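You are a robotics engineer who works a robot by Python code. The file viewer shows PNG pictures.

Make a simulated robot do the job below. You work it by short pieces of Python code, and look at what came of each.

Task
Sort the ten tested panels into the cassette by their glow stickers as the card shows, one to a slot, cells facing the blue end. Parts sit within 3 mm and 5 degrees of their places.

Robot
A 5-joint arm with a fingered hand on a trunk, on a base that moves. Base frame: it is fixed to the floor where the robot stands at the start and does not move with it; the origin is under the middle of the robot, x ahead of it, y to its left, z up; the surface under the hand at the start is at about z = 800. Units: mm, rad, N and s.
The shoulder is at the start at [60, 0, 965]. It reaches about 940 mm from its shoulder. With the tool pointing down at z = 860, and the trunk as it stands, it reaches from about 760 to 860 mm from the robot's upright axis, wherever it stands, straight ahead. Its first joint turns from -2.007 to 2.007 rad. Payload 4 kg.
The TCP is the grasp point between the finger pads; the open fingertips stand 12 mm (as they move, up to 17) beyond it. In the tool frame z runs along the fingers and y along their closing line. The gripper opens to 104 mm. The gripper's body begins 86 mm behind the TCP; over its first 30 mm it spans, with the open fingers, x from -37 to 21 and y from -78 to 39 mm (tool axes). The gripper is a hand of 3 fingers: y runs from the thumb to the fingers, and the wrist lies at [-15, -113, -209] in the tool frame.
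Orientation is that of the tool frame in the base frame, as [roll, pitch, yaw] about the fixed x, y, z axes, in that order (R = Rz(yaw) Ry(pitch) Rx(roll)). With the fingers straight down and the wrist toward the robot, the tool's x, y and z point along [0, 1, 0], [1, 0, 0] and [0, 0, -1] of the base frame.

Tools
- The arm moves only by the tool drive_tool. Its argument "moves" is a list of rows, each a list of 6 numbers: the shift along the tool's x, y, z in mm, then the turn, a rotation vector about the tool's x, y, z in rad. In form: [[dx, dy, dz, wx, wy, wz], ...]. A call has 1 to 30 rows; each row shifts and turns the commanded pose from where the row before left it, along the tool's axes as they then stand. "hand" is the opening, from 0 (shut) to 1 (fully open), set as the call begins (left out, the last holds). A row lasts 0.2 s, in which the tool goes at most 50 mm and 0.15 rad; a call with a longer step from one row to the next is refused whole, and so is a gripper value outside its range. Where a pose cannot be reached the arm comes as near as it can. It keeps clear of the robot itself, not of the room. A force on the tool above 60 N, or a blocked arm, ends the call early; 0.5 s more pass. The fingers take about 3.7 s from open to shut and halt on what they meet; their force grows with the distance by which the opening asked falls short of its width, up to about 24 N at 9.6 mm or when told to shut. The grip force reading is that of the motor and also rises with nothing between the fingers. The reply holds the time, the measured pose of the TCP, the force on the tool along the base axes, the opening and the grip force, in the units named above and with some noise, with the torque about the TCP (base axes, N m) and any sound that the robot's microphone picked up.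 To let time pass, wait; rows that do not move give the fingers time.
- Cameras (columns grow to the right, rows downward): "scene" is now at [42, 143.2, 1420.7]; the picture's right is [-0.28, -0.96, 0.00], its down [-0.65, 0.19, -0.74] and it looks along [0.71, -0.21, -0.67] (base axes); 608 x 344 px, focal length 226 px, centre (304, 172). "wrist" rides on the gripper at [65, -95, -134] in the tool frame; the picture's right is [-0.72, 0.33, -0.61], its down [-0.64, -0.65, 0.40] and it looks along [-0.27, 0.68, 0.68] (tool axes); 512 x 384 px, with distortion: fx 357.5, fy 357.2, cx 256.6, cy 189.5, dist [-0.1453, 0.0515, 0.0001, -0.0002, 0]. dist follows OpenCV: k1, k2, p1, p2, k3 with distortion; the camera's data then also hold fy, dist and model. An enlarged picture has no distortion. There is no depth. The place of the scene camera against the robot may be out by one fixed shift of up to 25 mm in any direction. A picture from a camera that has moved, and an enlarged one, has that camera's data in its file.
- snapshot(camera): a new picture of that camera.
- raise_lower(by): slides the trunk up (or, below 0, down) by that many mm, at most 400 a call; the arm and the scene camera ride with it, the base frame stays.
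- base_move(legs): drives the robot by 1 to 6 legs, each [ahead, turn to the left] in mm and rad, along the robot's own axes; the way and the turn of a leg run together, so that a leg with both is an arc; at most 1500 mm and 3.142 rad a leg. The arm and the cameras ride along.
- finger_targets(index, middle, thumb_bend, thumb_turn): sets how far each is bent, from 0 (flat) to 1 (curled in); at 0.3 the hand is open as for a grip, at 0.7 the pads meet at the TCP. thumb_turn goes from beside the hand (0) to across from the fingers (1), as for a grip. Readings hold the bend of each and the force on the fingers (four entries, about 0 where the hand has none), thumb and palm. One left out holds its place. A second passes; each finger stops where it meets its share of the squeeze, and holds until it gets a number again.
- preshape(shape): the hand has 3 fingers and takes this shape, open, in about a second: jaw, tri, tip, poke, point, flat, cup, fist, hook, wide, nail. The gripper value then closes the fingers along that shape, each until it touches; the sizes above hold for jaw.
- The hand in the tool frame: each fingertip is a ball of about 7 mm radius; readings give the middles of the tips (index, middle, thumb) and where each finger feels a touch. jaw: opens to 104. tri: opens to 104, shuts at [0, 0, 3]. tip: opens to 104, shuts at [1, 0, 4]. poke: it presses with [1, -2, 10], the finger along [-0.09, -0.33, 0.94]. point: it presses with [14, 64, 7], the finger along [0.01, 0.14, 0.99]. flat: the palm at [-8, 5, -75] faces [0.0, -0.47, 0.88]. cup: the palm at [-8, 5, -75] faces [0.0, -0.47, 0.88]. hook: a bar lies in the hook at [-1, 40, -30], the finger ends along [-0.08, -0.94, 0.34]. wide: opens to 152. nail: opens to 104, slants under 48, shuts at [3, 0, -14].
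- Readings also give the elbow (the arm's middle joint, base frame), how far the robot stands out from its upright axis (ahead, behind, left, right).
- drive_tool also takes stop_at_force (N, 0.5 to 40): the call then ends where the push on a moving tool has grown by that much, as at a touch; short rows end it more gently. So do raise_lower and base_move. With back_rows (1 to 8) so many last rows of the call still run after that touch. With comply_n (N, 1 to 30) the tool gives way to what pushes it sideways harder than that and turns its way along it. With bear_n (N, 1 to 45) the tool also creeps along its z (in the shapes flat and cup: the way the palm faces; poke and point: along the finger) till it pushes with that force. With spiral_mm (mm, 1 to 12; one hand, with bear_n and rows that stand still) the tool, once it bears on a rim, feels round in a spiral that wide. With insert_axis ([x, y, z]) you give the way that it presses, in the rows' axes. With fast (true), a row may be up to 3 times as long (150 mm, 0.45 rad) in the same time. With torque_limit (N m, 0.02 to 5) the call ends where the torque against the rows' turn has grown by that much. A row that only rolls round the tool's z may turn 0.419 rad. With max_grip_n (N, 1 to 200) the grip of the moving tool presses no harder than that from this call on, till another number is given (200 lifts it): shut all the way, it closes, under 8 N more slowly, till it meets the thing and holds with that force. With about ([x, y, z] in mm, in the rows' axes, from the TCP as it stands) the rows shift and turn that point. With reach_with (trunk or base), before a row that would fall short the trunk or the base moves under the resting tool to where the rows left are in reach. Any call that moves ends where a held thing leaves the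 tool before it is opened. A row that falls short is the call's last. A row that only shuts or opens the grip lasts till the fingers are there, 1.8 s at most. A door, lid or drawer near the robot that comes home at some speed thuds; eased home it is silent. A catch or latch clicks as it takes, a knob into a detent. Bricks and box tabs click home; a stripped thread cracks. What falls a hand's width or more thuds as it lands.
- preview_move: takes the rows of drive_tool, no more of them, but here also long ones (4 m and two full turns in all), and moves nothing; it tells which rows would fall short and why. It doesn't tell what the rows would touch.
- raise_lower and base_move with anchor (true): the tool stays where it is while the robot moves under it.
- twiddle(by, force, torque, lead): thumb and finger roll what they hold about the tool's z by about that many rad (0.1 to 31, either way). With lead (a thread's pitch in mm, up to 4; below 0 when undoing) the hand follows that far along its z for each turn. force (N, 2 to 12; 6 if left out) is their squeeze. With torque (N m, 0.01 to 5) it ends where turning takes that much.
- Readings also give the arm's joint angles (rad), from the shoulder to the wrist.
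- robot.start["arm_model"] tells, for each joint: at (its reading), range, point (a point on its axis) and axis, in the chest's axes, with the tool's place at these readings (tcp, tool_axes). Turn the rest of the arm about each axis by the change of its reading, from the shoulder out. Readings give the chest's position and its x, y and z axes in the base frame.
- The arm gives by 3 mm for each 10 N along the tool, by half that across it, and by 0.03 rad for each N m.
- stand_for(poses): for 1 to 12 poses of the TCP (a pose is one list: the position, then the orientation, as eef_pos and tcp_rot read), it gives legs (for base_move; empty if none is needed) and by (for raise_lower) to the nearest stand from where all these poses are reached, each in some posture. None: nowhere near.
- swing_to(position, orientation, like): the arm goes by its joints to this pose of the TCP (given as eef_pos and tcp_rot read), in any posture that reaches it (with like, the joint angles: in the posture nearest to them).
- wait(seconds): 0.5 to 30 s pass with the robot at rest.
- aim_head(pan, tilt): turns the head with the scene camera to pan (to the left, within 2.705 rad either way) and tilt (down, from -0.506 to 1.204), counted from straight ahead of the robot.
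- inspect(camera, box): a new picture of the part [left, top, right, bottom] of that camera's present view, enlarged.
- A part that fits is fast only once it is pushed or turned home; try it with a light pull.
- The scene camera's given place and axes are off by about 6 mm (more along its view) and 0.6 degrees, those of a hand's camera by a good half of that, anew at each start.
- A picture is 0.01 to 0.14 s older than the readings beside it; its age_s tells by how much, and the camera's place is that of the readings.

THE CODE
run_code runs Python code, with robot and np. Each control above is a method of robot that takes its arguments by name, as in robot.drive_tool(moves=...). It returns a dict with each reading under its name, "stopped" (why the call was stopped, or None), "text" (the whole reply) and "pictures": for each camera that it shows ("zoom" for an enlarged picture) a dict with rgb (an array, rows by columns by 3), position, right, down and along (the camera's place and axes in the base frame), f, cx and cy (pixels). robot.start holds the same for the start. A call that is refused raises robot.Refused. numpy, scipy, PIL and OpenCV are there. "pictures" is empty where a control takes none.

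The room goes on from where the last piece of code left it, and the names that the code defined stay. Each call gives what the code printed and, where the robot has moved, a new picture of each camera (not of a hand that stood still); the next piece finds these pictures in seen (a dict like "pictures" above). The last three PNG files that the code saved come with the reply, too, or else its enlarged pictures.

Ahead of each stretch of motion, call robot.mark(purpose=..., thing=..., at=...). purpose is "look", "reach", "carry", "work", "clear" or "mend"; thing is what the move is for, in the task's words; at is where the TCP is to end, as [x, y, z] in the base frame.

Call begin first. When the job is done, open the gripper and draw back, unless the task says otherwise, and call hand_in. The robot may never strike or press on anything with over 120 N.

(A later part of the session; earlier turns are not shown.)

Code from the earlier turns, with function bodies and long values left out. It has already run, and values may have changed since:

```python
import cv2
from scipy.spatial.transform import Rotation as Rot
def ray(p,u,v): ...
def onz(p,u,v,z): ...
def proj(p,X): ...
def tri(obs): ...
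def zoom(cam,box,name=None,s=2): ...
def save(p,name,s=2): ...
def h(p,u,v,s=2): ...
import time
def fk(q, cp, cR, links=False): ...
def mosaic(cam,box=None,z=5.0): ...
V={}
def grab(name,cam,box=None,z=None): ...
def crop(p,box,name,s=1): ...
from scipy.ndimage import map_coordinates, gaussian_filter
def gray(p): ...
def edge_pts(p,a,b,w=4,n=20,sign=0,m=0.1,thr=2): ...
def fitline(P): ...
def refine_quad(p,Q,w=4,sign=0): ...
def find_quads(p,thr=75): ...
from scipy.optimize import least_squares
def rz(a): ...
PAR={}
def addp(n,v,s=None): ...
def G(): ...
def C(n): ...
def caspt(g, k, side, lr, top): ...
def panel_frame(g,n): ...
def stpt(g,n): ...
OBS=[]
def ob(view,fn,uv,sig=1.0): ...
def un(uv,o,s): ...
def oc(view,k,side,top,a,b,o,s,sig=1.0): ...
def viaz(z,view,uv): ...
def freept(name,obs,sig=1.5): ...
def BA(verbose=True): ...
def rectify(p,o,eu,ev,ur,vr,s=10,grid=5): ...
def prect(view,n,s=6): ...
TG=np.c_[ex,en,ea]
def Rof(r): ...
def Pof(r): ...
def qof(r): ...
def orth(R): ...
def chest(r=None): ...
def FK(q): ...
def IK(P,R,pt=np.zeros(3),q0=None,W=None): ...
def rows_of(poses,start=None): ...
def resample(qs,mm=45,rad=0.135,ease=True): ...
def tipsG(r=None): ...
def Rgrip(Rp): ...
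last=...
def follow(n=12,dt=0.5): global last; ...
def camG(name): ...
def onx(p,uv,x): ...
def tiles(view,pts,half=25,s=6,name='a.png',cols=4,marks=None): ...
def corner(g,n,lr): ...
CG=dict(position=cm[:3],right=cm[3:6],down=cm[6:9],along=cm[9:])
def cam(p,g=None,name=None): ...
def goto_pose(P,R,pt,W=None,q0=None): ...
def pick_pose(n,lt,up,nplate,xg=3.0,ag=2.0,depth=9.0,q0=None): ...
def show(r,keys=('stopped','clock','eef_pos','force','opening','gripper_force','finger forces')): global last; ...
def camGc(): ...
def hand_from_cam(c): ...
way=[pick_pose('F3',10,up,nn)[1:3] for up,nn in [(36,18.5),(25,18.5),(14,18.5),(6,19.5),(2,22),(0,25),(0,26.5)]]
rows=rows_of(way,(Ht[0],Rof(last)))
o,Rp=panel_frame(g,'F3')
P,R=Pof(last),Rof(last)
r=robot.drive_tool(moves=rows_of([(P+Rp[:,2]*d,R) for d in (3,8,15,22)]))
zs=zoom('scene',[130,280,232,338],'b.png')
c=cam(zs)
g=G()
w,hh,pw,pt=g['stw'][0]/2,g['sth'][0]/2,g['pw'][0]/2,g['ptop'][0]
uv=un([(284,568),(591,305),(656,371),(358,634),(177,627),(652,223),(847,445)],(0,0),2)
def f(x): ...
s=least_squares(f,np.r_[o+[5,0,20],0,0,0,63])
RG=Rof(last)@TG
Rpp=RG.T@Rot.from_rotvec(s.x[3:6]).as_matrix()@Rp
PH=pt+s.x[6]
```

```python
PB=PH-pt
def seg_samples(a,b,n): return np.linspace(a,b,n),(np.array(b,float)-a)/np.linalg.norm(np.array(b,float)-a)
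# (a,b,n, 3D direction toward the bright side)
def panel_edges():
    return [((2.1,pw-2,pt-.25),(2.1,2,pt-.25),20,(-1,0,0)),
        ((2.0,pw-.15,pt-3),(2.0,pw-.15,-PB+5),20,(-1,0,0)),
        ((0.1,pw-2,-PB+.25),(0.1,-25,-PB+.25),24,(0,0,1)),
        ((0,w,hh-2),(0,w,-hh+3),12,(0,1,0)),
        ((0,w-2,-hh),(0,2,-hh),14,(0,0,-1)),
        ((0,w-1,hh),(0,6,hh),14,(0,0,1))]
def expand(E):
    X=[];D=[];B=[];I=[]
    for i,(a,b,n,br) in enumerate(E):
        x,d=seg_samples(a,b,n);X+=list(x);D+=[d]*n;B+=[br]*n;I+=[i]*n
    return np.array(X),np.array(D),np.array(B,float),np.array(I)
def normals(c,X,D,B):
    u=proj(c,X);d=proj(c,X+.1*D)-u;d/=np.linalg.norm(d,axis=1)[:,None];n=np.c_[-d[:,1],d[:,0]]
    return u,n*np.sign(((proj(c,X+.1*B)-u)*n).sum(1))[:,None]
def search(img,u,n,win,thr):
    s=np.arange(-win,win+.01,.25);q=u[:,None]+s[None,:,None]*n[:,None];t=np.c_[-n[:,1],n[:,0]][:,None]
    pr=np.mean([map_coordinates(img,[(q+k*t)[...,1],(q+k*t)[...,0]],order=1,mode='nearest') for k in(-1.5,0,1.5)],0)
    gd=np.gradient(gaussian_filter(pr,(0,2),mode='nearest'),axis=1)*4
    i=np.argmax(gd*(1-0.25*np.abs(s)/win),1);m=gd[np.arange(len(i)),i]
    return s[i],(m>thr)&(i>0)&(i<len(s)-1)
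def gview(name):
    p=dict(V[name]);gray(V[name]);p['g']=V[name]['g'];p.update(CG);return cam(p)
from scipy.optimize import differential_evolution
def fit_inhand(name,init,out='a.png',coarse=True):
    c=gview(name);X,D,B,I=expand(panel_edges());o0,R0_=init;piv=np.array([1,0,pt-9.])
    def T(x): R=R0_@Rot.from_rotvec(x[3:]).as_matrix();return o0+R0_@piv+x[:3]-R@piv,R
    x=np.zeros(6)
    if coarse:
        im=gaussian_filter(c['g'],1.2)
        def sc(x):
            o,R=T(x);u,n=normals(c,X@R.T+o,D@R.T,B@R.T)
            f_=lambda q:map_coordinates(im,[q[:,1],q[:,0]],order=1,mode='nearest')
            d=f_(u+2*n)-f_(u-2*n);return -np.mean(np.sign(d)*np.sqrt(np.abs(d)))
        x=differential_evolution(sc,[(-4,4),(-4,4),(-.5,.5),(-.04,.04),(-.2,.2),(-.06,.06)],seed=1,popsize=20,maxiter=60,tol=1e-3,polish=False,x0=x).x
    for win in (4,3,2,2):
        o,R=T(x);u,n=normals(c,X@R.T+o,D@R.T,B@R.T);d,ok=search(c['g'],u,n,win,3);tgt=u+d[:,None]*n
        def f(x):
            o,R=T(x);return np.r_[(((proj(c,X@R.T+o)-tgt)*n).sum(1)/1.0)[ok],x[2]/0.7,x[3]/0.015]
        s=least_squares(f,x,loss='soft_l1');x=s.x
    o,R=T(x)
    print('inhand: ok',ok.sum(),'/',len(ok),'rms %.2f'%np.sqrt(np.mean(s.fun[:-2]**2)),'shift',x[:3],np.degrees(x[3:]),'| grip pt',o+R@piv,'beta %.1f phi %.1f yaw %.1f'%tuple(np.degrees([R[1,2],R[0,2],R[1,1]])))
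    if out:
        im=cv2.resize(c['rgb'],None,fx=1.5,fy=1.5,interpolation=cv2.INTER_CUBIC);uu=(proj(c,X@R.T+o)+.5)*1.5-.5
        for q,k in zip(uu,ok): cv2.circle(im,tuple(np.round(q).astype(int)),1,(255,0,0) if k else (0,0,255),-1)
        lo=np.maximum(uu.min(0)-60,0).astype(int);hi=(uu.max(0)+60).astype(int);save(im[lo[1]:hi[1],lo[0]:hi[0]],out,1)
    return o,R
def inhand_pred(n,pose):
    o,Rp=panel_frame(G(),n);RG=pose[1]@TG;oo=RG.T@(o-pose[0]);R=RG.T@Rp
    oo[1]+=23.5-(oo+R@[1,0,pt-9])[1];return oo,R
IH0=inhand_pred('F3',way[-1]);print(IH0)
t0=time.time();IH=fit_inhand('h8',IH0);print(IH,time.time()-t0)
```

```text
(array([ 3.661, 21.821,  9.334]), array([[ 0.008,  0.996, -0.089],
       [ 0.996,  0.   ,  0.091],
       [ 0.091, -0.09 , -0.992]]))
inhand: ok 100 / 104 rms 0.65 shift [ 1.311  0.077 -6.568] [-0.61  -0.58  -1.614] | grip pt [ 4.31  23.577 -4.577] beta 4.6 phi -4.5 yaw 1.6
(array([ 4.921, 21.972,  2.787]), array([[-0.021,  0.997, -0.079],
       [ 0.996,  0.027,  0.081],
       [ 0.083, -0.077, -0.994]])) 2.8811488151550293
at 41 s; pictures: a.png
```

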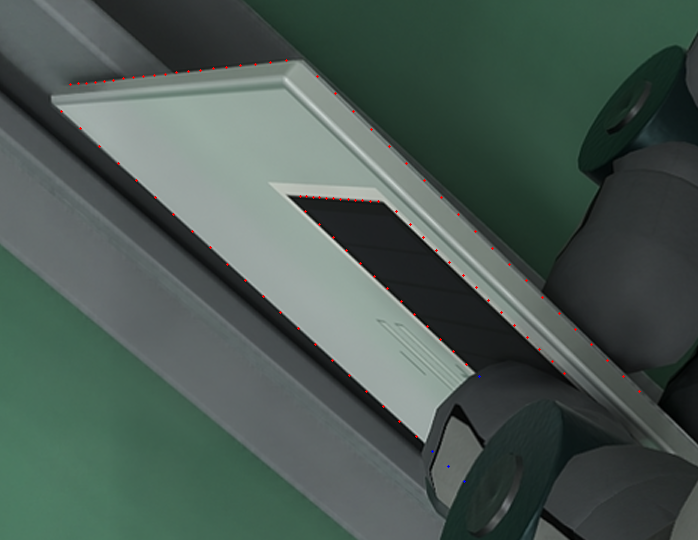

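```python
EO=np.array([2.1,2.0,0.1])
def panel_edges():
    return [((EO[0],pw-2,pt-.25),(EO[0],2,pt-.25),20,(-1,0,0)),
        ((EO[1],pw-.15,pt-3),(EO[1],pw-.15,-PB+5),20,(-1,0,0)),
        ((EO[2],pw-2,-PB+.25),(EO[2],-20,-PB+.25),24,(1,0,0)),
        ((0,w,hh-2),(0,w,-hh+3),12,(0,1,0)),
        ((0,w-2,-hh),(0,4,-hh),14,(0,0,-1)),
        ((0,w-1,hh),(0,6,hh),14,(0,0,1))]
def fit_inhand(name,init,out='a.png',coarse=True,calib=False):
    c=gview(name);X,D,B,I=expand(panel_edges());o0,R0_=init;piv=np.array([1,0,pt-9.])
    def T(x): R=R0_@Rot.from_rotvec(x[3:6]).as_matrix();return o0+R0_@piv+x[:3]*[1,1,0]-R@piv,R
    x=np.zeros(6)
    if coarse:
        im=gaussian_filter(c['g'],1.2)
        def sc(x):
            o,R=T(x);u,n=normals(c,X@R.T+o,D@R.T,B@R.T)
            f_=lambda q:map_coordinates(im,[q[:,1],q[:,0]],order=1,mode='nearest')
            d=f_(u+2*n)-f_(u-2*n);return -np.mean(np.sign(d)*np.sqrt(np.abs(d)))
        x=differential_evolution(sc,[(-4,4),(-3,3),(-.01,.01),(-.04,.04),(-.22,.22),(-.06,.06)],seed=1,popsize=20,maxiter=70,tol=1e-3,polish=False,x0=x).x
    x=np.r_[x,0,0,0]
    def XX(x): Y=X.copy();Y[:,0]+=np.r_[x[6:],0,0,0][I]*calib;return Y
    for win in (4,3,2,2):
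        o,R=T(x);u,n=normals(c,XX(x)@R.T+o,D@R.T,B@R.T);d,ok=search(c['g'],u,n,win,3);tgt=u+d[:,None]*n
        def f(x):
            o,R=T(x);return np.r_[(((proj(c,XX(x)@R.T+o)-tgt)*n).sum(1)/1.0)[ok],x[2],x[3]/0.015,x[6:]]
        s=least_squares(f,x,loss='soft_l1');x=s.x
    o,R=T(x)
    print('inhand: ok',ok.sum(),'/',len(ok),'rms %.2f'%np.sqrt(np.mean(s.fun[:-5]**2)),'shift',x[:2],np.degrees(x[3:6]),x[6:] if calib else '','| grip pt',o+R@piv,'beta %.1f phi %.1f yaw %.1f'%tuple(np.degrees([R[1,2],R[0,2],R[1,1]])))
    if calib: EO[:]+=x[6:]
    if out:
        im=cv2.resize(c['rgb'],None,fx=1.5,fy=1.5,interpolation=cv2.INTER_CUBIC);uu=(proj(c,X@R.T+o)+.5)*1.5-.5
        for q,k in zip(uu,ok): cv2.circle(im,tuple(np.round(q).astype(int)),1,(255,0,0) if k else (0,0,255),-1)
        lo=np.maximum(uu.min(0)-60,0).astype(int);hi=(uu.max(0)+60).astype(int);save(im[lo[1]:hi[1],lo[0]:hi[0]],out,1)
    return o,R
IH0[0][2]-=0.7
IH=fit_inhand('h8',IH0,calib=True,out=None);print(EO)
def slot_frame(k,g=None):
    g=g or G();c=g['cas'];Rc=rz(c[2]);return Rc@[0,-(k-1)*g['pitch'][0],0]+[c[0],c[1],g['zrib'][0]+1.5],Rc  # centre of slot mouth
def place_pose(k,IH,off,ptp=None):
    """panel point ptp (default: middle of the bottom edge) at slot mouth + off; bottom edge level and along the slot"""
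    S,Rc=slot_frame(k);Rw=Rc@rz(np.pi/2);o,R=IH
    ptp=np.array([1.1,0,-PB]) if ptp is None else np.array(ptp)
    return IK(S+Rc@np.array(off,float),Rw@R.T@TG.T,TG@(o+R@ptp),q0=np.array([0,0.6,1.2,1.4,-2.1]),W=np.diag([0.01,1,1])@Rc.T)
for k in (10,5,1): q,p,r_,e=place_pose(k,IH,(0,0,8));print(q,p,e)
def bez(Ps,t):
    Ps=[np.array(p,float) for p in Ps]
    while len(Ps)>1: Ps=[a+(b-a)*t for a,b in zip(Ps,Ps[1:])]
    return Ps[0]
def path_q(q0,q1,ctrl,t0=0.15,t1=0.85,n=60):
    """TCP follows a Bezier curve; hand pitch and roll blend on the way"""
    P0_,P1_=FK(q0)[0],FK(q1)[0];Ps=[P0_]+list(ctrl)+[P1_];qs=[];q=q0.copy()
    pit=lambda q:q[1]+q[2]+q[3];yw=lambda q:q[4]+q[0]
    for t in np.linspace(0,1,n):
        s=np.clip((t-t0)/(t1-t0),0,1);s=0.5*s+0.5*s*s*(3-2*s);P=bez(Ps,t)
        pi_=pit(q0)+(pit(q1)-pit(q0))*s;y=yw(q0)+(yw(q1)-yw(q0))*s
        mk=lambda x:np.array([x[0],x[1],x[2],pi_-x[1]-x[2],y-x[0]])
        q=mk(least_squares(lambda x:FK(mk(x))[0]-P,q[:3]).x);qs.append(q)
    return qs
REMAIN=set('F1 F2 F4 F5 B1 B2 B3 B4 B5'.split());FILLED={}
def boxes():
    g=G();Bx=[]
    for n in REMAIN: o,R=panel_frame(g,n);Bx.append((n,o,R,(0,-pw,-PB),(2.2,pw,pt)))
    for rk in 'FB':
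        o,R=panel_frame(g,rk+'3');Bx.append(('wall'+rk,o,R,(2.2,-248,-70),(5.5,248,-18.5)));Bx.append(('lip'+rk,o,R,(-4,-248,-70),(-1,248,-56)))
    S,Rc=slot_frame(1);Bx.append(('cas',S,Rc,(-46,-290,-50),(46,15,1)));Bx.append(('blue',S,Rc,(-47,13,-50),(47,23,7)))
    for k in FILLED: S,Rc=slot_frame(k);Bx.append((f'slot{k}',S,Rc,(-40,-2,-43),(40,2,37)))
    return Bx
HANDPTS=np.array([[2,3,1,8],[2,3,-18,11],[1,8,-46,14],[7.5,32.5,0,9],[-10,32,5,9],[8,45,8,9],[-11,47,14,9],[9,66,0,11],[-12,70,4,11]],float)
def clearance(poses,IH=None,skip=()):
    out=[];Bx=[b for b in boxes() if b[0] not in skip];L=HANDPTS
    if IH is not None:
        pp=np.array([[1.1,y,z] for y in np.linspace(-pw,pw,17) for z in np.linspace(-PB,pt,17)])@IH[1].T+IH[0];L=np.vstack([L,np.c_[pp,np.ones(len(pp))]])
    for P,R in poses:
        X=L[:,:3]@(R@TG).T+P;best=(1e9,'')
        for n,o,Rb,lo,hi in Bx:
            l=(X-o)@Rb;d=(np.linalg.norm(np.maximum(np.maximum(np.array(lo)-l,l-hi),0),axis=1)-L[:,3]).min()
            best=min(best,(int(round(d)),n))
        out.append(best)
    return out
q0=IK(Pof(last),Rof(last))[0];q1,p1,r1,e=place_pose(10,IH,(0,0,8));P=Pof(last)
poses=resample(path_q(q0,q1,[P+[15,0,110],P+[40,-60,110],p1+[0,100,60],p1+[0,0,50]]))
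print(len(poses),clearance(poses,IH));print(np.array([p for p,_ in poses]).round().tolist())
print(robot.preview_move(moves=rows_of(poses))['text'])
```

```text
inhand: ok 103 / 104 rms 0.03 shift [0.424 0.764] [-0.352 -0.342 -1.424] [0.452 0.392 0.065] | grip pt [ 3.423 24.264  1.291] beta 4.9 phi -4.8 yaw 1.4
[2.552 2.392 0.165]
[ 0.151  0.501  1.408  1.123 -2.326] [ 668.63  -593.96   929.724] [-9.193  0.256 -0.   ]
[-0.079  0.265  1.752  1.032 -2.096] [ 672.719 -446.671  929.329] [-7.562  0.21  -0.   ]
[-0.317  0.149  1.903  1.005 -1.857] [ 675.99  -328.83   928.972] [-6.258  0.174 -0.   ]
17 [(2, 'wallF'), (4, 'F4'), (22, 'F4'), (34, 'F4'), (40, 'F4'), (43, 'F4'), (44, 'F5'), (44, 'F5'), (59, 'F5'), (65, 'cas'), (63, 'cas'), (59, 'cas'), (54, 'cas'), (47, 'cas'), (35, 'cas'), (19, 'cas'), (6, 'cas')]
[[604.0, 22.0, 924.0], [613.0, 2.0, 962.0], [622.0, -37.0, 981.0], [629.0, -79.0, 989.0], [634.0, -124.0, 993.0], [639.0, -168.0, 995.0], [644.0, -213.0, 995.0], [648.0, -257.0, 995.0], [652.0, -302.0, 993.0], [655.0, -346.0, 991.0], [658.0, -391.0, 987.0], [661.0, -435.0, 983.0], [664.0, -480.0, 978.0], [666.0, -524.0, 971.0], [668.0, -567.0, 959.0], [669.0, -590.0, 942.0], [669.0, -594.0, 930.0]]
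every row is in reach
fingertips at the last pose, as now bent (base frame): [[661.0, -562.0, 930.0], [680.0, -563.0, 926.0], [665.0, -578.0, 929.0]]
at 41 s; pictures: scene, wrist
```

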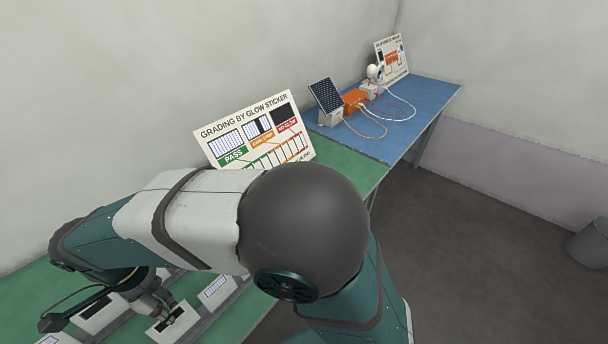

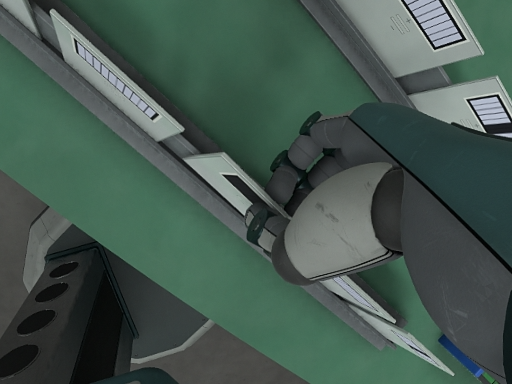

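```python
up=np.array([0.2,0,1.0])
poses=resample(path_q(q0,q1,[P+up*60,P+up*80,P+up*90+[10,-20,0],p1+[0,120,45],p1+[0,0,45]],t0=0.25,t1=0.88))
cl=clearance(poses,IH);print(cl)
assert min(c_[0] for c_ in cl[1:-1])>=9
robot.mark(purpose='carry',thing='no-glow panel to slot 10',at=p1.round().tolist())
r=robot.drive_tool(moves=rows_of(poses));show(r);print(p1,Rot.from_matrix(Rof(r)@r1.T).as_rotvec())
grab('w4','wrist');save(V['w4'],'b.png',0.55)
IH=fit_inhand('w4',IH,coarse=False)
```

```text
[(2, 'wallF'), (3, 'F4'), (12, 'F4'), (18, 'F4'), (23, 'F4'), (25, 'F4'), (27, 'F5'), (27, 'F5'), (27, 'F5'), (46, 'blue'), (50, 'cas'), (49, 'cas'), (47, 'cas'), (44, 'cas'), (39, 'cas'), (30, 'cas'), (18, 'cas'), (6, 'cas')]
Traceback (most recent call last):
  File "code37", line 5, in <module>
    assert min(c_[0] for c_ in cl[1:-1])>=9
           ^^^^^^^^^^^^^^^^^^^^^^^^^^^^^^^^
AssertionError
at 41 s; pictures: none, as the robot has not moved
```

```python
def path_q(q0,q1,segs,d0=0,d1=0,n=80):
    """TCP follows Bezier pieces; hand pitch and roll blend from d0 mm after the start to d1 mm before the end"""
    pts=np.array([bez(s,t) for s in segs for t in np.linspace(0,1,60)]);L=np.r_[0,np.cumsum(np.linalg.norm(np.diff(pts,axis=0),axis=1))]
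    qs=[];q=q0.copy();pit=lambda q:q[1]+q[2]+q[3];yw=lambda q:q[4]+q[0]
    for l in np.linspace(0,L[-1],n):
        s=np.clip((l-d0)/(L[-1]-d0-d1),0,1);s=0.7*s+0.3*s*s*(3-2*s);P=np.array([np.interp(l,L,pts[:,j]) for j in range(3)])
        pi_=pit(q0)+(pit(q1)-pit(q0))*s;y=yw(q0)+(yw(q1)-yw(q0))*s
        mk=lambda x:np.array([x[0],x[1],x[2],pi_-x[1]-x[2],y-x[0]])
        q=mk(least_squares(lambda x:FK(mk(x))[0]-P,q[:3]).x);qs.append(q)
    return qs
P=FK(q0)[0];A=P+up*(950-P[2])
poses=resample(path_q(q0,q1,[[P,A],[A,A+up*35,A+up*30+[0,-60,0],p1+[0,100,35],p1+[0,0,40],p1]],d0=70,d1=25))
cl=clearance(poses,IH);print(cl)
assert min(c_[0] for c_ in cl[1:-1])>=9
robot.mark(purpose='carry',thing='no-glow panel to slot 10',at=p1.round().tolist())
r=robot.drive_tool(moves=rows_of(poses));show(r);print(p1,Rot.from_matrix(Rof(r)@r1.T).as_rotvec())
grab('w4','wrist');save(V['w4'],'b.png',0.55)
IH=fit_inhand('w4',IH,coarse=False)
```

```text
[(2, 'wallF'), (12, 'F4'), (13, 'F4'), (18, 'F4'), (20, 'F4'), (22, 'F4'), (22, 'F5'), (21, 'F5'), (39, 'blue'), (44, 'blue'), (43, 'cas'), (42, 'cas'), (39, 'cas'), (36, 'cas'), (29, 'cas'), (18, 'cas'), (6, 'cas')]
stopped: None; clock: 44.9; eef_pos: [667.8, -595.4, 933.1]; force: [-0.2, 0.2, -0.7]; opening: 1.3; gripper_force: 7.1; finger forces: [4.7, 1.8, 0.0, 0.0, 6.2, 0.1] {'touch': [[11.5, 20.6, -13.5], [-6.2, 24.3, -8.7], [6.2, 19.5, -11.3]]}
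[ 668.63  -593.96   929.724] [-0.002 -0.003 -0.002]
inhand: ok 91 / 104 rms 0.08 shift [-0.491  0.031] [-0.17  -0.055 -1.06 ]  | grip pt [ 2.932 24.295  1.291] beta 4.8 phi -4.6 yaw 2.4
at 45 s; pictures: scene, wrist, b.png, a.png
```

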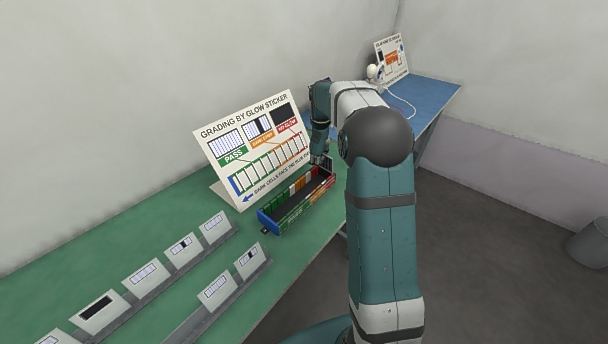

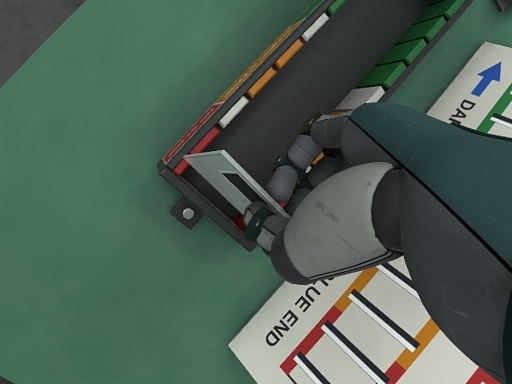

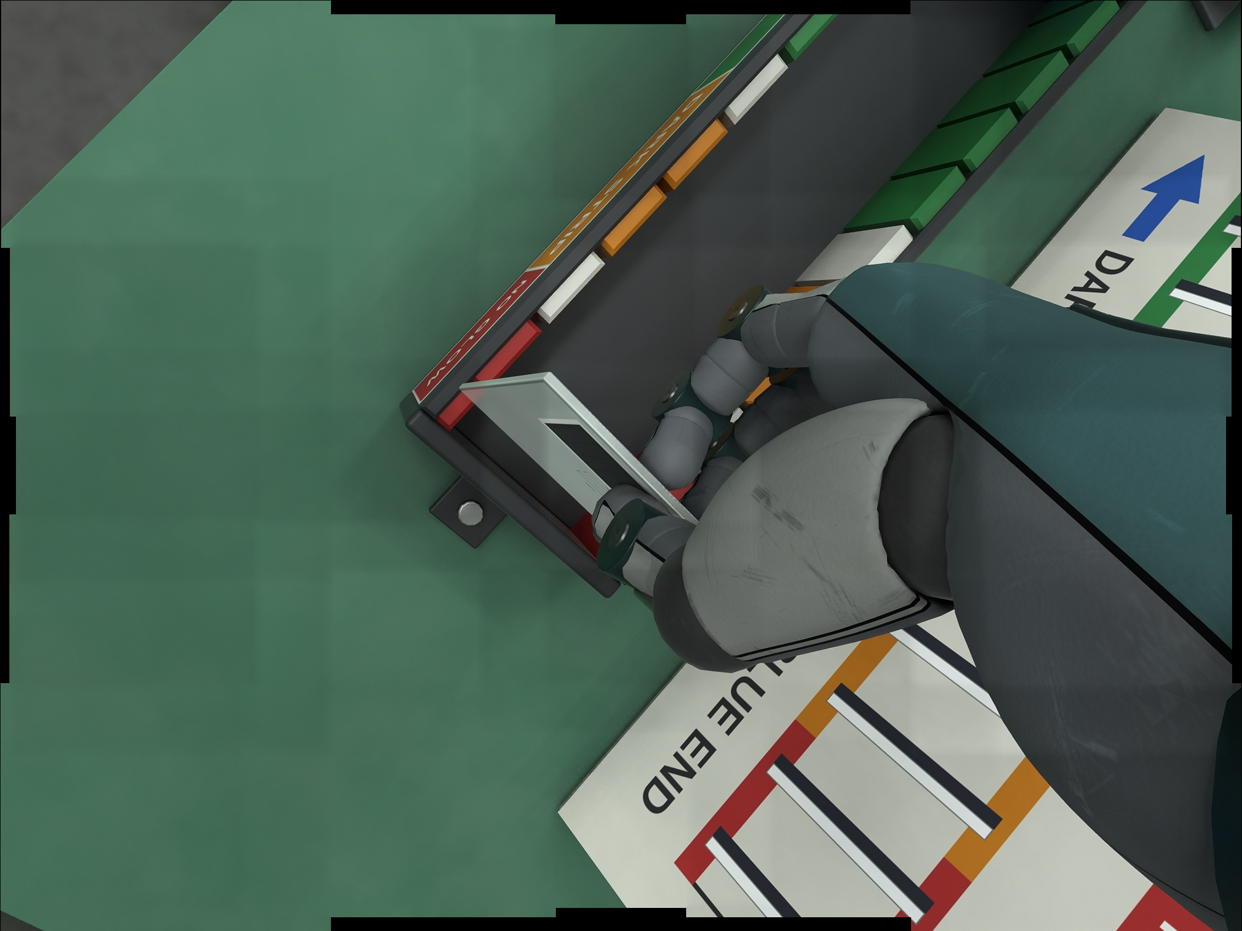

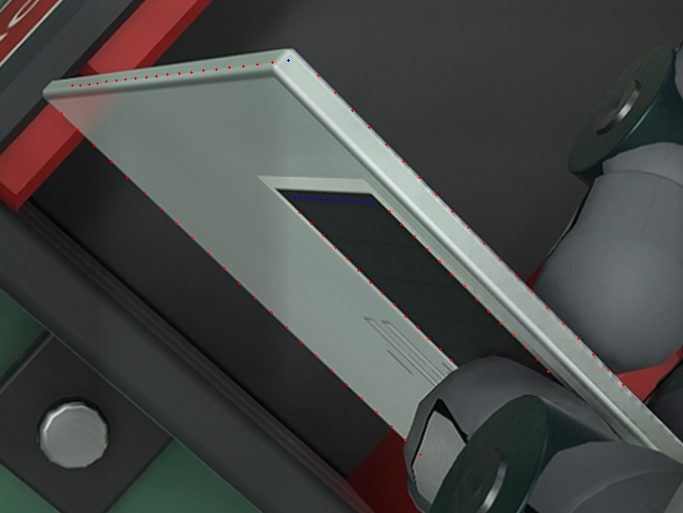

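```python
IH=fit_inhand('w4',IH,coarse=True,out=None)
p=V['w4'];hp=np.array([(640,455),(645,400),(685,360),(712,320),(740,280),(825,278),(865,255),(950,255),(1242,330),(1400,340),(1400,1100),(1242,931),(1050,780),(950,630),(750,680),(670,670),(590,580),(585,510),(610,478)])/0.55
HANDPOLY=((hp-[p['cx'],p['cy']])/p['f']).astype(np.float32)
addp('hout',40.5,1);addp('zout',1.5,0.7)
def cas_edges(g):
    hin,ho,gw,pi_=g['hin'][0],g['hout'][0],g['gw'][0],g['pitch'][0];zr,zf,zo=g['zrib'][0],g['zfl'][0],g['zrib'][0]+g['zout'][0];E=[]
    for k in range(1,10):
        y0=-(k-1)*pi_-gw/2;y1=-k*pi_+gw/2
        for s in(-1,1):
            E.append(((s*ho,y0-4,zo),(s*ho,y1+4,zo),3,(-s,0,0)))
            E.append(((s*(hin+2),y0,zr),(s*(hin+4),y0,zr),2,(0,-1,0)));E.append(((s*(hin+2),y1,zr),(s*(hin+4),y1,zr),2,(0,1,0)))
        E.append(((-hin,y0-4,zr),(-hin,y1+4,zr),3,(-1,0,0)))
        E.append(((hin,y0-4,zf),(hin,y1+4,zf),3,(0,0,1)))
        E.append(((hin,y0,zr-5),(hin,y0,zf+8),3,(0,-1,0)));E.append(((hin,y1,zr-5),(hin,y1,zf+8),3,(0,1,0)))
    X,D,B,I=expand(E);Rc=rz(g['cas'][2]);return X@Rc.T+[g['cas'][0],g['cas'][1],0],D@Rc.T,B@Rc.T,I%10
def visible(c,X,held=None):
    uv=proj(c,X);hh_,ww=c['rgb'].shape[:2];ok=(uv[:,0]>15)&(uv[:,1]>15)&(uv[:,0]<ww-15)&(uv[:,1]<hh_-15)
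    nz=cv2.erode((c['rgb'].max(2)>0).astype(np.uint8),np.ones((25,25),np.uint8)) 
    nz=cv2.erode(cv2.morphologyEx((c['rgb'].max(2)>0).astype(np.uint8),cv2.MORPH_CLOSE,np.ones((7,7),np.uint8)),np.ones((25,25),np.uint8))
    ok&=nz[uv[:,1].clip(0,hh_-1).astype(int),uv[:,0].clip(0,ww-1).astype(int)]>0
    ok&=np.array([cv2.pointPolygonTest(HANDPOLY,(float(a),float(b)),False)<0 for a,b in (uv-[c['cx'],c['cy']])/c['f']])
    Bx=[b for b in boxes() if b[0].startswith(('slot','blue'))]
    if held is not None: Bx.append(('held',held[0],held[1],(-1.5,-pw-2,-PB),(4,pw+2,pt+1)))
    for n,o,Rb,lo,hi in Bx:
        a=(c['position']-o)@Rb;d=(X-o)@Rb-a;t1=(np.array(lo)-a)/d;t2=(np.array(hi)-a)/d
        tn=np.minimum(t1,t2).max(1);tf=np.maximum(t1,t2).min(1);ok&=~((tn<tf)&(tn<1))
    return ok
def held_world(c,IH):
    P,R=hand_from_cam(c);RG=R@TG;return P+RG@IH[0],RG@IH[1]
def moved(c,x):
    q=dict(c);R=Rot.from_rotvec(x[3:]).as_matrix();q.update(position=c['position']+x[:3],right=R@c['right'],down=R@c['down'],along=R@c['along']);return q
EOBS={}
def fit_cas(name,IH=None,out='b.png',k=None):
    g=G();c0=cam(V[name]);X,D,B,I=cas_edges(g);img=gaussian_filter(V[name]['rgb'].max(2).astype(np.float32),0.8);im2=gaussian_filter(img,1.5)
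    vis=visible(c0,X,None if IH is None else held_world(c0,IH))
    def sc(x):
        u,n=normals(moved(c0,np.r_[x[:3],0,0,x[3]]),X[vis],D[vis],B[vis]);f_=lambda q:map_coordinates(im2,[q[:,1],q[:,0]],order=1,mode='nearest')
        d=f_(u+2.5*n)-f_(u-2.5*n);return -np.mean(np.sign(d)*np.sqrt(np.abs(d)))
    x=differential_evolution(sc,[(-5,5),(-5,5),(-5,5),(-.012,.012)],seed=1,popsize=25,maxiter=50,tol=1e-3,polish=False).x;x=np.r_[x[:3],0,0,x[3]]
    for win in(4,3,2.5):
        c=moved(c0,x);vis=visible(c,X,None if IH is None else held_world(c,IH));u,n=normals(c,X,D,B);d,ok=search(img,u,n,win,2.5);ok&=vis;tgt=u+d[:,None]*n
        def f(x):
            e=((proj(moved(c0,x),X)-tgt)*n).sum(1)[ok]/1.5;e=np.sign(e)*np.sqrt(2*(np.sqrt(1+e*e)-1));return np.r_[e,x[:3]/1.2,x[3:]/0.002]
        s=least_squares(f,x,x_scale=[1,1,1,.003,.003,.003]);x=s.x
    c=moved(c0,x);EOBS[name]=(ok,tgt,n)
    print('cassette: ok',ok.sum(),'/',vis.sum(),'rms %.2f'%(1.5*np.sqrt(np.mean(s.fun[:-6]**2))),'cam corr',x[:3],x[3:]*1e3)
    if out:
        im=c['rgb'].copy();uu=proj(c,X)
        for q,k_,v in zip(uu,ok,vis):
            if v: cv2.circle(im,tuple(np.round(q).astype(int)),1,(255,255,0) if k_ else (0,0,255),-1)
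        if IH is not None:
            o,R=held_world(c,IH)
            for q in proj(c,expand(panel_edges())[0]@R.T+o): cv2.circle(im,tuple(np.round(q).astype(int)),1,(255,0,0),-1)
        cx,cy=int(c['cx']),int(c['cy']);save(im[max(0,cy-520):cy+200,max(0,cx-480):cx+330],out,1.2)
    return c
def rel(c,IH,k):
    o,R=held_world(c,IH);S,Rc=slot_frame(k);cs=(np.array([[1.25,pw,-PB],[1.25,-pw,-PB],[1.25,0,pt]])@R.T+o-S)@Rc
    print('near corner',cs[0].round(2),'far corner',cs[1].round(2),'top',cs[2].round(2));return cs
c=fit_cas('w4',IH);rel(c,IH,10);print(hand_from_cam(c)[0]-Pof(last))
ok,tgt,n=EOBS['w4'];X,D,B,I=cas_edges(G());e=((tgt-proj(c,X))*n).sum(1)
print([(i,int((ok&(I==i)).sum()),round(float(np.mean(e[ok&(I==i)])),2)) for i in range(10) if (ok&(I==i)).any()])
zs=zoom('scene',[270,135,372,193],'c.png',1.5)
```

```text
inhand: ok 103 / 104 rms 0.07 shift [1.114 0.069] [-0.121 -0.006 -0.019]  | grip pt [ 4.046 24.364  1.291] beta 4.8 phi -4.5 yaw 2.4
cassette: ok 110 / 122 rms 0.27 cam corr [-2.113 -0.869  0.613] [-0.547  0.152 -3.329]
near corner [-43.63  -2.06  12.02] far corner [35.92 -3.95 12.98] top [-4.48 10.06 90.89]
[-3.203 -1.371  1.305]
[(0, 16, 0.43), (1, 10, 0.12), (2, 10, -0.02), (3, 13, 0.23), (4, 8, -0.02), (5, 8, 0.24), (6, 16, 0.12), (7, 3, -1.0), (8, 14, 0.01), (9, 12, -0.01)]
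at 45 s; pictures: b.png, c.png
```

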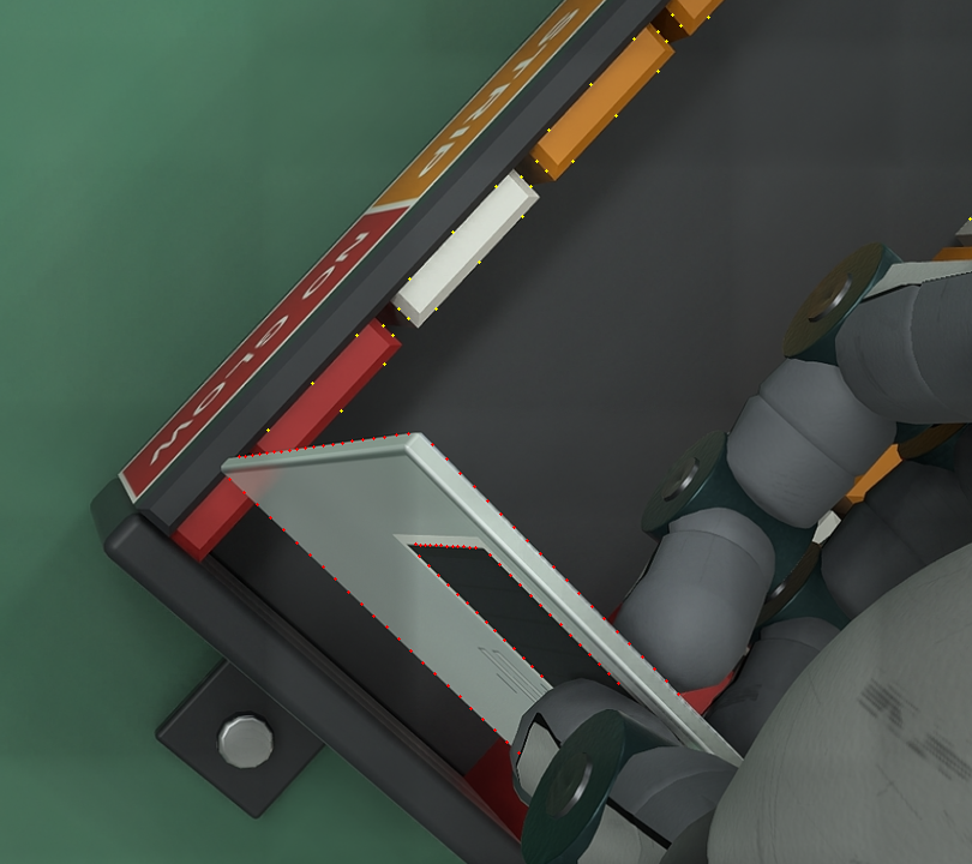

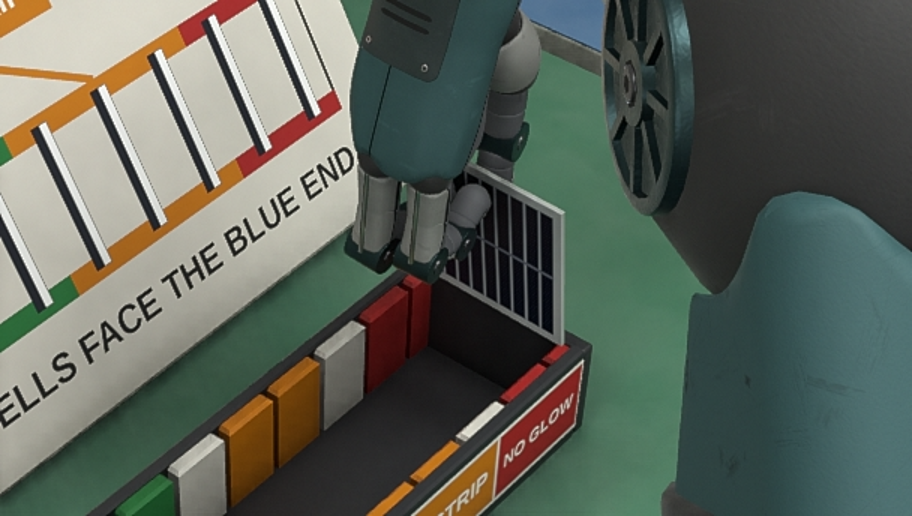

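```python
EUSE=[]
def BA(verbose=True):
    for v in EUSE: addp('vr'+v,[0,0,0],0.0015);addp('vt'+v,[0,0,0],0.8)
    ks=list(PAR);ix=np.cumsum([0]+[len(PAR[k][0]) for k in ks])
    rob=lambda e:np.sign(e)*np.sqrt(8*(np.sqrt(1+e*e/4)-1))
    def res(x,det=False):
        g={k:x[ix[i]:ix[i+1]] for i,k in enumerate(ks)}
        cs={v:cam(V[v],g,v) for v in set(o[0] for o in OBS)|set(EUSE)}
        rr=[((proj(cs[v],fn(g))-uv)/s).ravel() for v,fn,uv,s in OBS];X=cas_edges(g)[0]
        rr+=[((proj(cs[v],X)-EOBS[v][1])*EOBS[v][2]).sum(1)[EOBS[v][0]] for v in EUSE]
        if det: return rr
        return np.concatenate([rob(np.concatenate(rr))]+[(g[k]-PAR[k][1])/PAR[k][2] for k in ks if PAR[k][2] is not None])
    s=least_squares(res,np.concatenate([PAR[k][0] for k in ks]),x_scale='jac',max_nfev=15)
    for i,k in enumerate(ks): PAR[k][0]=s.x[ix[i]:ix[i+1]]
    rr=res(s.x,True);vs=[o[0] for o in OBS]+EUSE
    print({v:round(float(np.sqrt(np.mean(np.concatenate([r for r,o in zip(rr,vs) if o==v])**2))),2) for v in sorted(set(vs))})
_hp=HANDPOLY;HANDPOLY=np.array([[5,5],[6,5],[6,6]],np.float32)
fit_cas('w1b',None,out=None);HANDPOLY=_hp
EUSE+=['w1b','w4'];BA();g=G()
print({k:g[k].round(4).tolist() for k in g if k in('wrist_t','wrist_r','wrist_f','cas','rackF','rackB','stz','zrib','zfl','hin','hout','zout','gw','pitch','pw','stw') or k.startswith(('vtw','vrw'))})
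w,hh,pw,pt=g['stw'][0]/2,g['sth'][0]/2,g['pw'][0]/2,g['ptop'][0];PB=2*pw-pt
IH=fit_inhand('w4',IH,coarse=False,out=None);c=fit_cas('w4',IH,out=None);rel(c,IH,10);print(hand_from_cam(c)[0]-Pof(last))
S,Rc=slot_frame(10)
save(np.hstack([rectify(C(v),S,Rc[:,1],Rc[:,0],(-25,45),(-52,52),9) for v in('w1b','w4')]),'a.png',1)
```

```text
cassette: ok 172 / 181 rms 0.15 cam corr [-1.108  0.858 -0.331] [ 1.142  0.248 -1.204]
{'g2': 0.77, 'g3': 0.28, 's0': 0.22, 's1': 0.3, 's2': 0.16, 'w0': 0.41, 'w1': 0.34, 'w1b': 0.16, 'w2': 0.53, 'w3': 0.53, 'w4': 0.16}
{'wrist_r': [-0.0034, 0.0027, -0.0021], 'wrist_t': [-0.0152, 2.7262, -5.725], 'wrist_f': [-0.001], 'cas': [672.8375, -311.2596, -0.0265], 'pitch': [29.8807], 'gw': [3.2615], 'hin': [34.4507], 'zrib': [848.3964], 'zfl': [806.575], 'stw': [52.5099], 'stz': [869.7456], 'rackF': [616.0928, -0.0255], 'rackB': [775.8312, -0.0252], 'vrw0': [-0.0, 0.0002, 0.0007], 'vtw0': [-0.003, -0.1912, -0.4433], 'vrw1': [-0.0, -0.0001, 0.0006], 'vtw1': [0.5473, -0.4041, -0.2464], 'vrw2': [0.0007, 0.0006, 0.0013], 'vtw2': [-0.9369, 0.1029, -0.0049], 'pw': [79.5759], 'vrw3': [-0.0015, -0.0009, -0.0007], 'vtw3': [0.4076, 0.0263, 0.2141], 'hout': [40.4341], 'zout': [1.5934], 'vrw1b': [0.0008, 0.0002, -0.0001], 'vtw1b': [-0.4985, 0.5925, -0.341], 'vrw4': [-0.0001, -0.0002, -0.0019], 'vtw4': [-0.5462, -0.0728, 0.3754]}
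inhand: ok 103 / 104 rms 0.22 shift [0.625 0.059] [0.165 0.096 0.008]  | grip pt [ 4.67  24.424  1.279] beta 4.9 phi -4.6 yaw 2.4
cassette: ok 110 / 122 rms 0.15 cam corr [-0.549 -0.103  0.348] [-0.005 -0.178 -1.89 ]
near corner [-43.43  -2.05  10.62] far corner [36.12 -3.95 11.37] top [-4.08 10.16 89.48]
[-1.564 -0.407  1.058]
at 45 s; pictures: a.png
```

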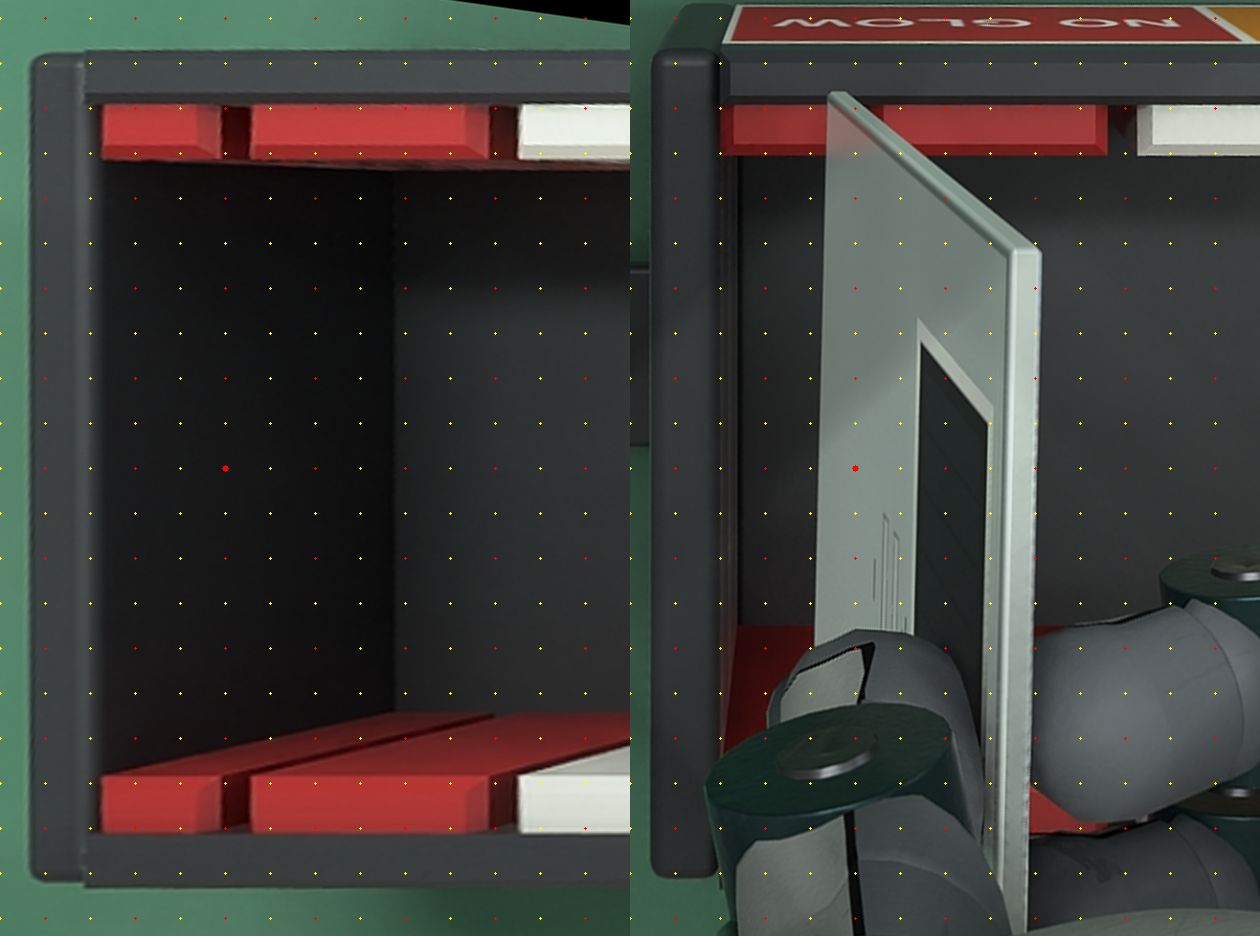

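```python
IH[0][2]-=1.2
WB=[130,0,470,260]
def measure(name,k,IH,out='b.png'):
    grab(name,'wrist',WB,4);IH=fit_inhand(name,IH,coarse=True,out=None);c=fit_cas(name,IH,out=out);cs=rel(c,IH,k)
    H=hand_from_cam(c);print('true-eef',H[0]-Pof(last),Rot.from_matrix(H[1]@Rof(last).T).as_rotvec()*1e3);return IH,H,cs
IH=fit_inhand('w4',IH,coarse=True,out=None);rel(c,IH,10);H=hand_from_cam(c)
way=[place_pose(10,IH,(0,0,z))[1:3] for z in (6,2)]
mid=(0.4*H[0]+0.6*way[0][0],way[0][1])
rows=rows_of([mid]+way,H);print(np.round(rows,3));Pb=Pof(last)
robot.mark(purpose='carry',thing='no-glow panel into slot 10',at=[672,-604,880])
r=robot.drive_tool(moves=rows,stop_at_force=3);show(r);print('asked',way[-1][0]-H[0],'got',Pof(r)-Pb)
IH,H,cs=measure('w5',10,IH)
```

```text
inhand: ok 103 / 104 rms 0.08 shift [ 0.186 -0.174] [-0.107 -0.061 -0.031]  | grip pt [ 4.856 24.249  0.079] beta 4.9 phi -4.5 yaw 2.5
near corner [-43.58  -2.05  11.73] far corner [35.97 -3.97 12.63] top [-4.38 10.07 90.67]
[[-2.665  3.816  2.05  -0.012 -0.007 -0.025]
 [-1.829  2.483  1.409  0.     0.     0.   ]
 [ 0.291  2.62   3.009  0.    -0.    -0.   ]]
stopped: None; clock: 46.0; eef_pos: [674.1, -592.9, 923.4]; force: [-0.3, 0.4, 0.0]; opening: 1.3; gripper_force: 6.2; finger forces: [4.6, 1.9, 0.0, 0.0, 6.3, 0.0] {'touch': [[11.3, 21.2, -14.3], [-5.7, 24.0, -9.1], [6.2, 19.4, -10.7]]}
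asked [  4.996   2.479 -10.383] got [ 6.3  2.5 -9.7]
inhand: ok 103 / 104 rms 0.04 shift [ 0.01  -0.005] [-0.044  0.002 -0.01 ]  | grip pt [ 4.866 24.244  0.079] beta 4.9 phi -4.5 yaw 2.5
cassette: ok 108 / 120 rms 0.20 cam corr [-1.946  0.51   1.245] [ 1.048 -0.409 -1.319]
near corner [-38.79   0.43   1.79] far corner [40.79  0.63  1.55] top [ 1.21 12.9  80.28]
true-eef [-1.592 -0.025  0.048] [-2.126  2.098 -1.439]
at 46 s; pictures: scene, wrist, b.png
```

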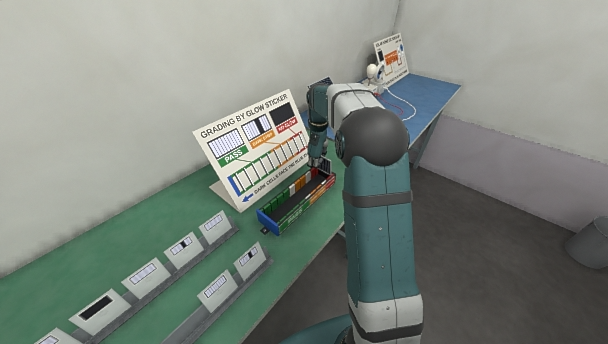

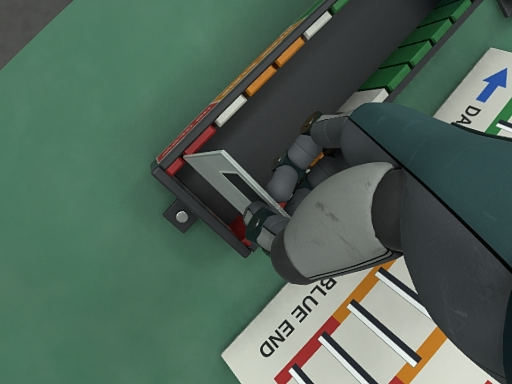

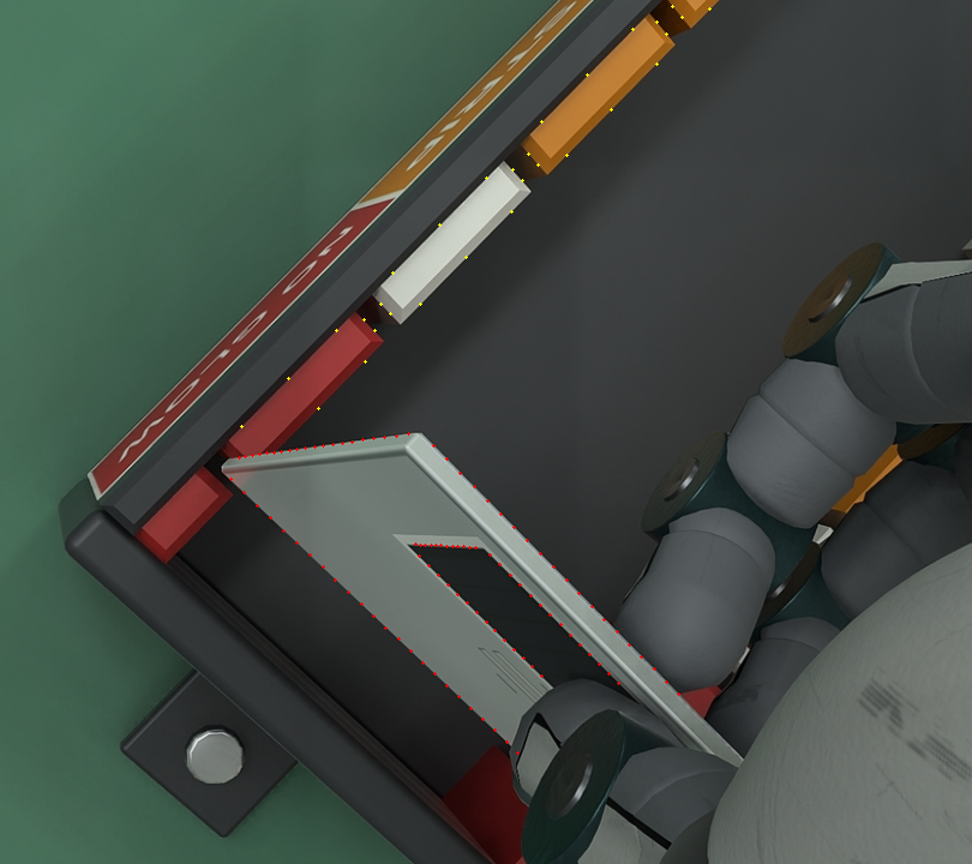

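```python
def relrows(ds,k=10):
    Rc=slot_frame(k)[1];P,R=Pof(last),Rof(last);return rows_of([(P+Rc@np.array(d,float),R) for d in ds])
r=robot.drive_tool(moves=relrows([(-0.9,-0.6,-1.5),(-1,-0.9,-3.5),(-1,-1.3,-5.5),(-1,-1.8,-7.5),(-1,-3.5,-9.5),(-1,-6,-11.5)]),stop_at_force=2.5);show(r)
IH2,H,cs=measure('w6',10,IH)
```

```text
stopped: stopped in row 3: the force on the tool changed by as much as was asked; the commanded pose now lies on the row's line, as far along as the tool got; clock: 47.0; eef_pos: [674.2, -594.7, 921.8]; force: [-0.4, -2.3, 0.5]; opening: 1.4; gripper_force: 6.6; finger forces: [3.4, 1.6, 0.1, 0.0, 7.1, 0.1] {'touch': [[9.9, 20.6, -14.0], [-6.3, 23.6, -9.7], [7.3, 19.2, -11.3]], 'stopped in row 3': "the force on the tool changed by as much as was asked; the commanded pose now lies on the row's line, as far along as the tool got"}
inhand: ok 102 / 104 rms 0.73 shift [ 2.812 -2.199] [-1.404 -2.12  -0.343]  | grip pt [ 7.678 22.045  0.079] beta 2.8 phi -3.0 yaw 2.7
cassette: ok 108 / 120 rms 0.14 cam corr [-0.809 -0.789  0.824] [-0.177 -0.341 -1.585]
near corner [-40.21  -0.74  -1.04] far corner [39.34 -0.72  0.87] top [-2.33  8.72 78.9 ]
true-eef [-2.336  0.276  0.276] [-2.231  0.127 -1.135]
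at 47 s; pictures: scene, wrist, b.png
```

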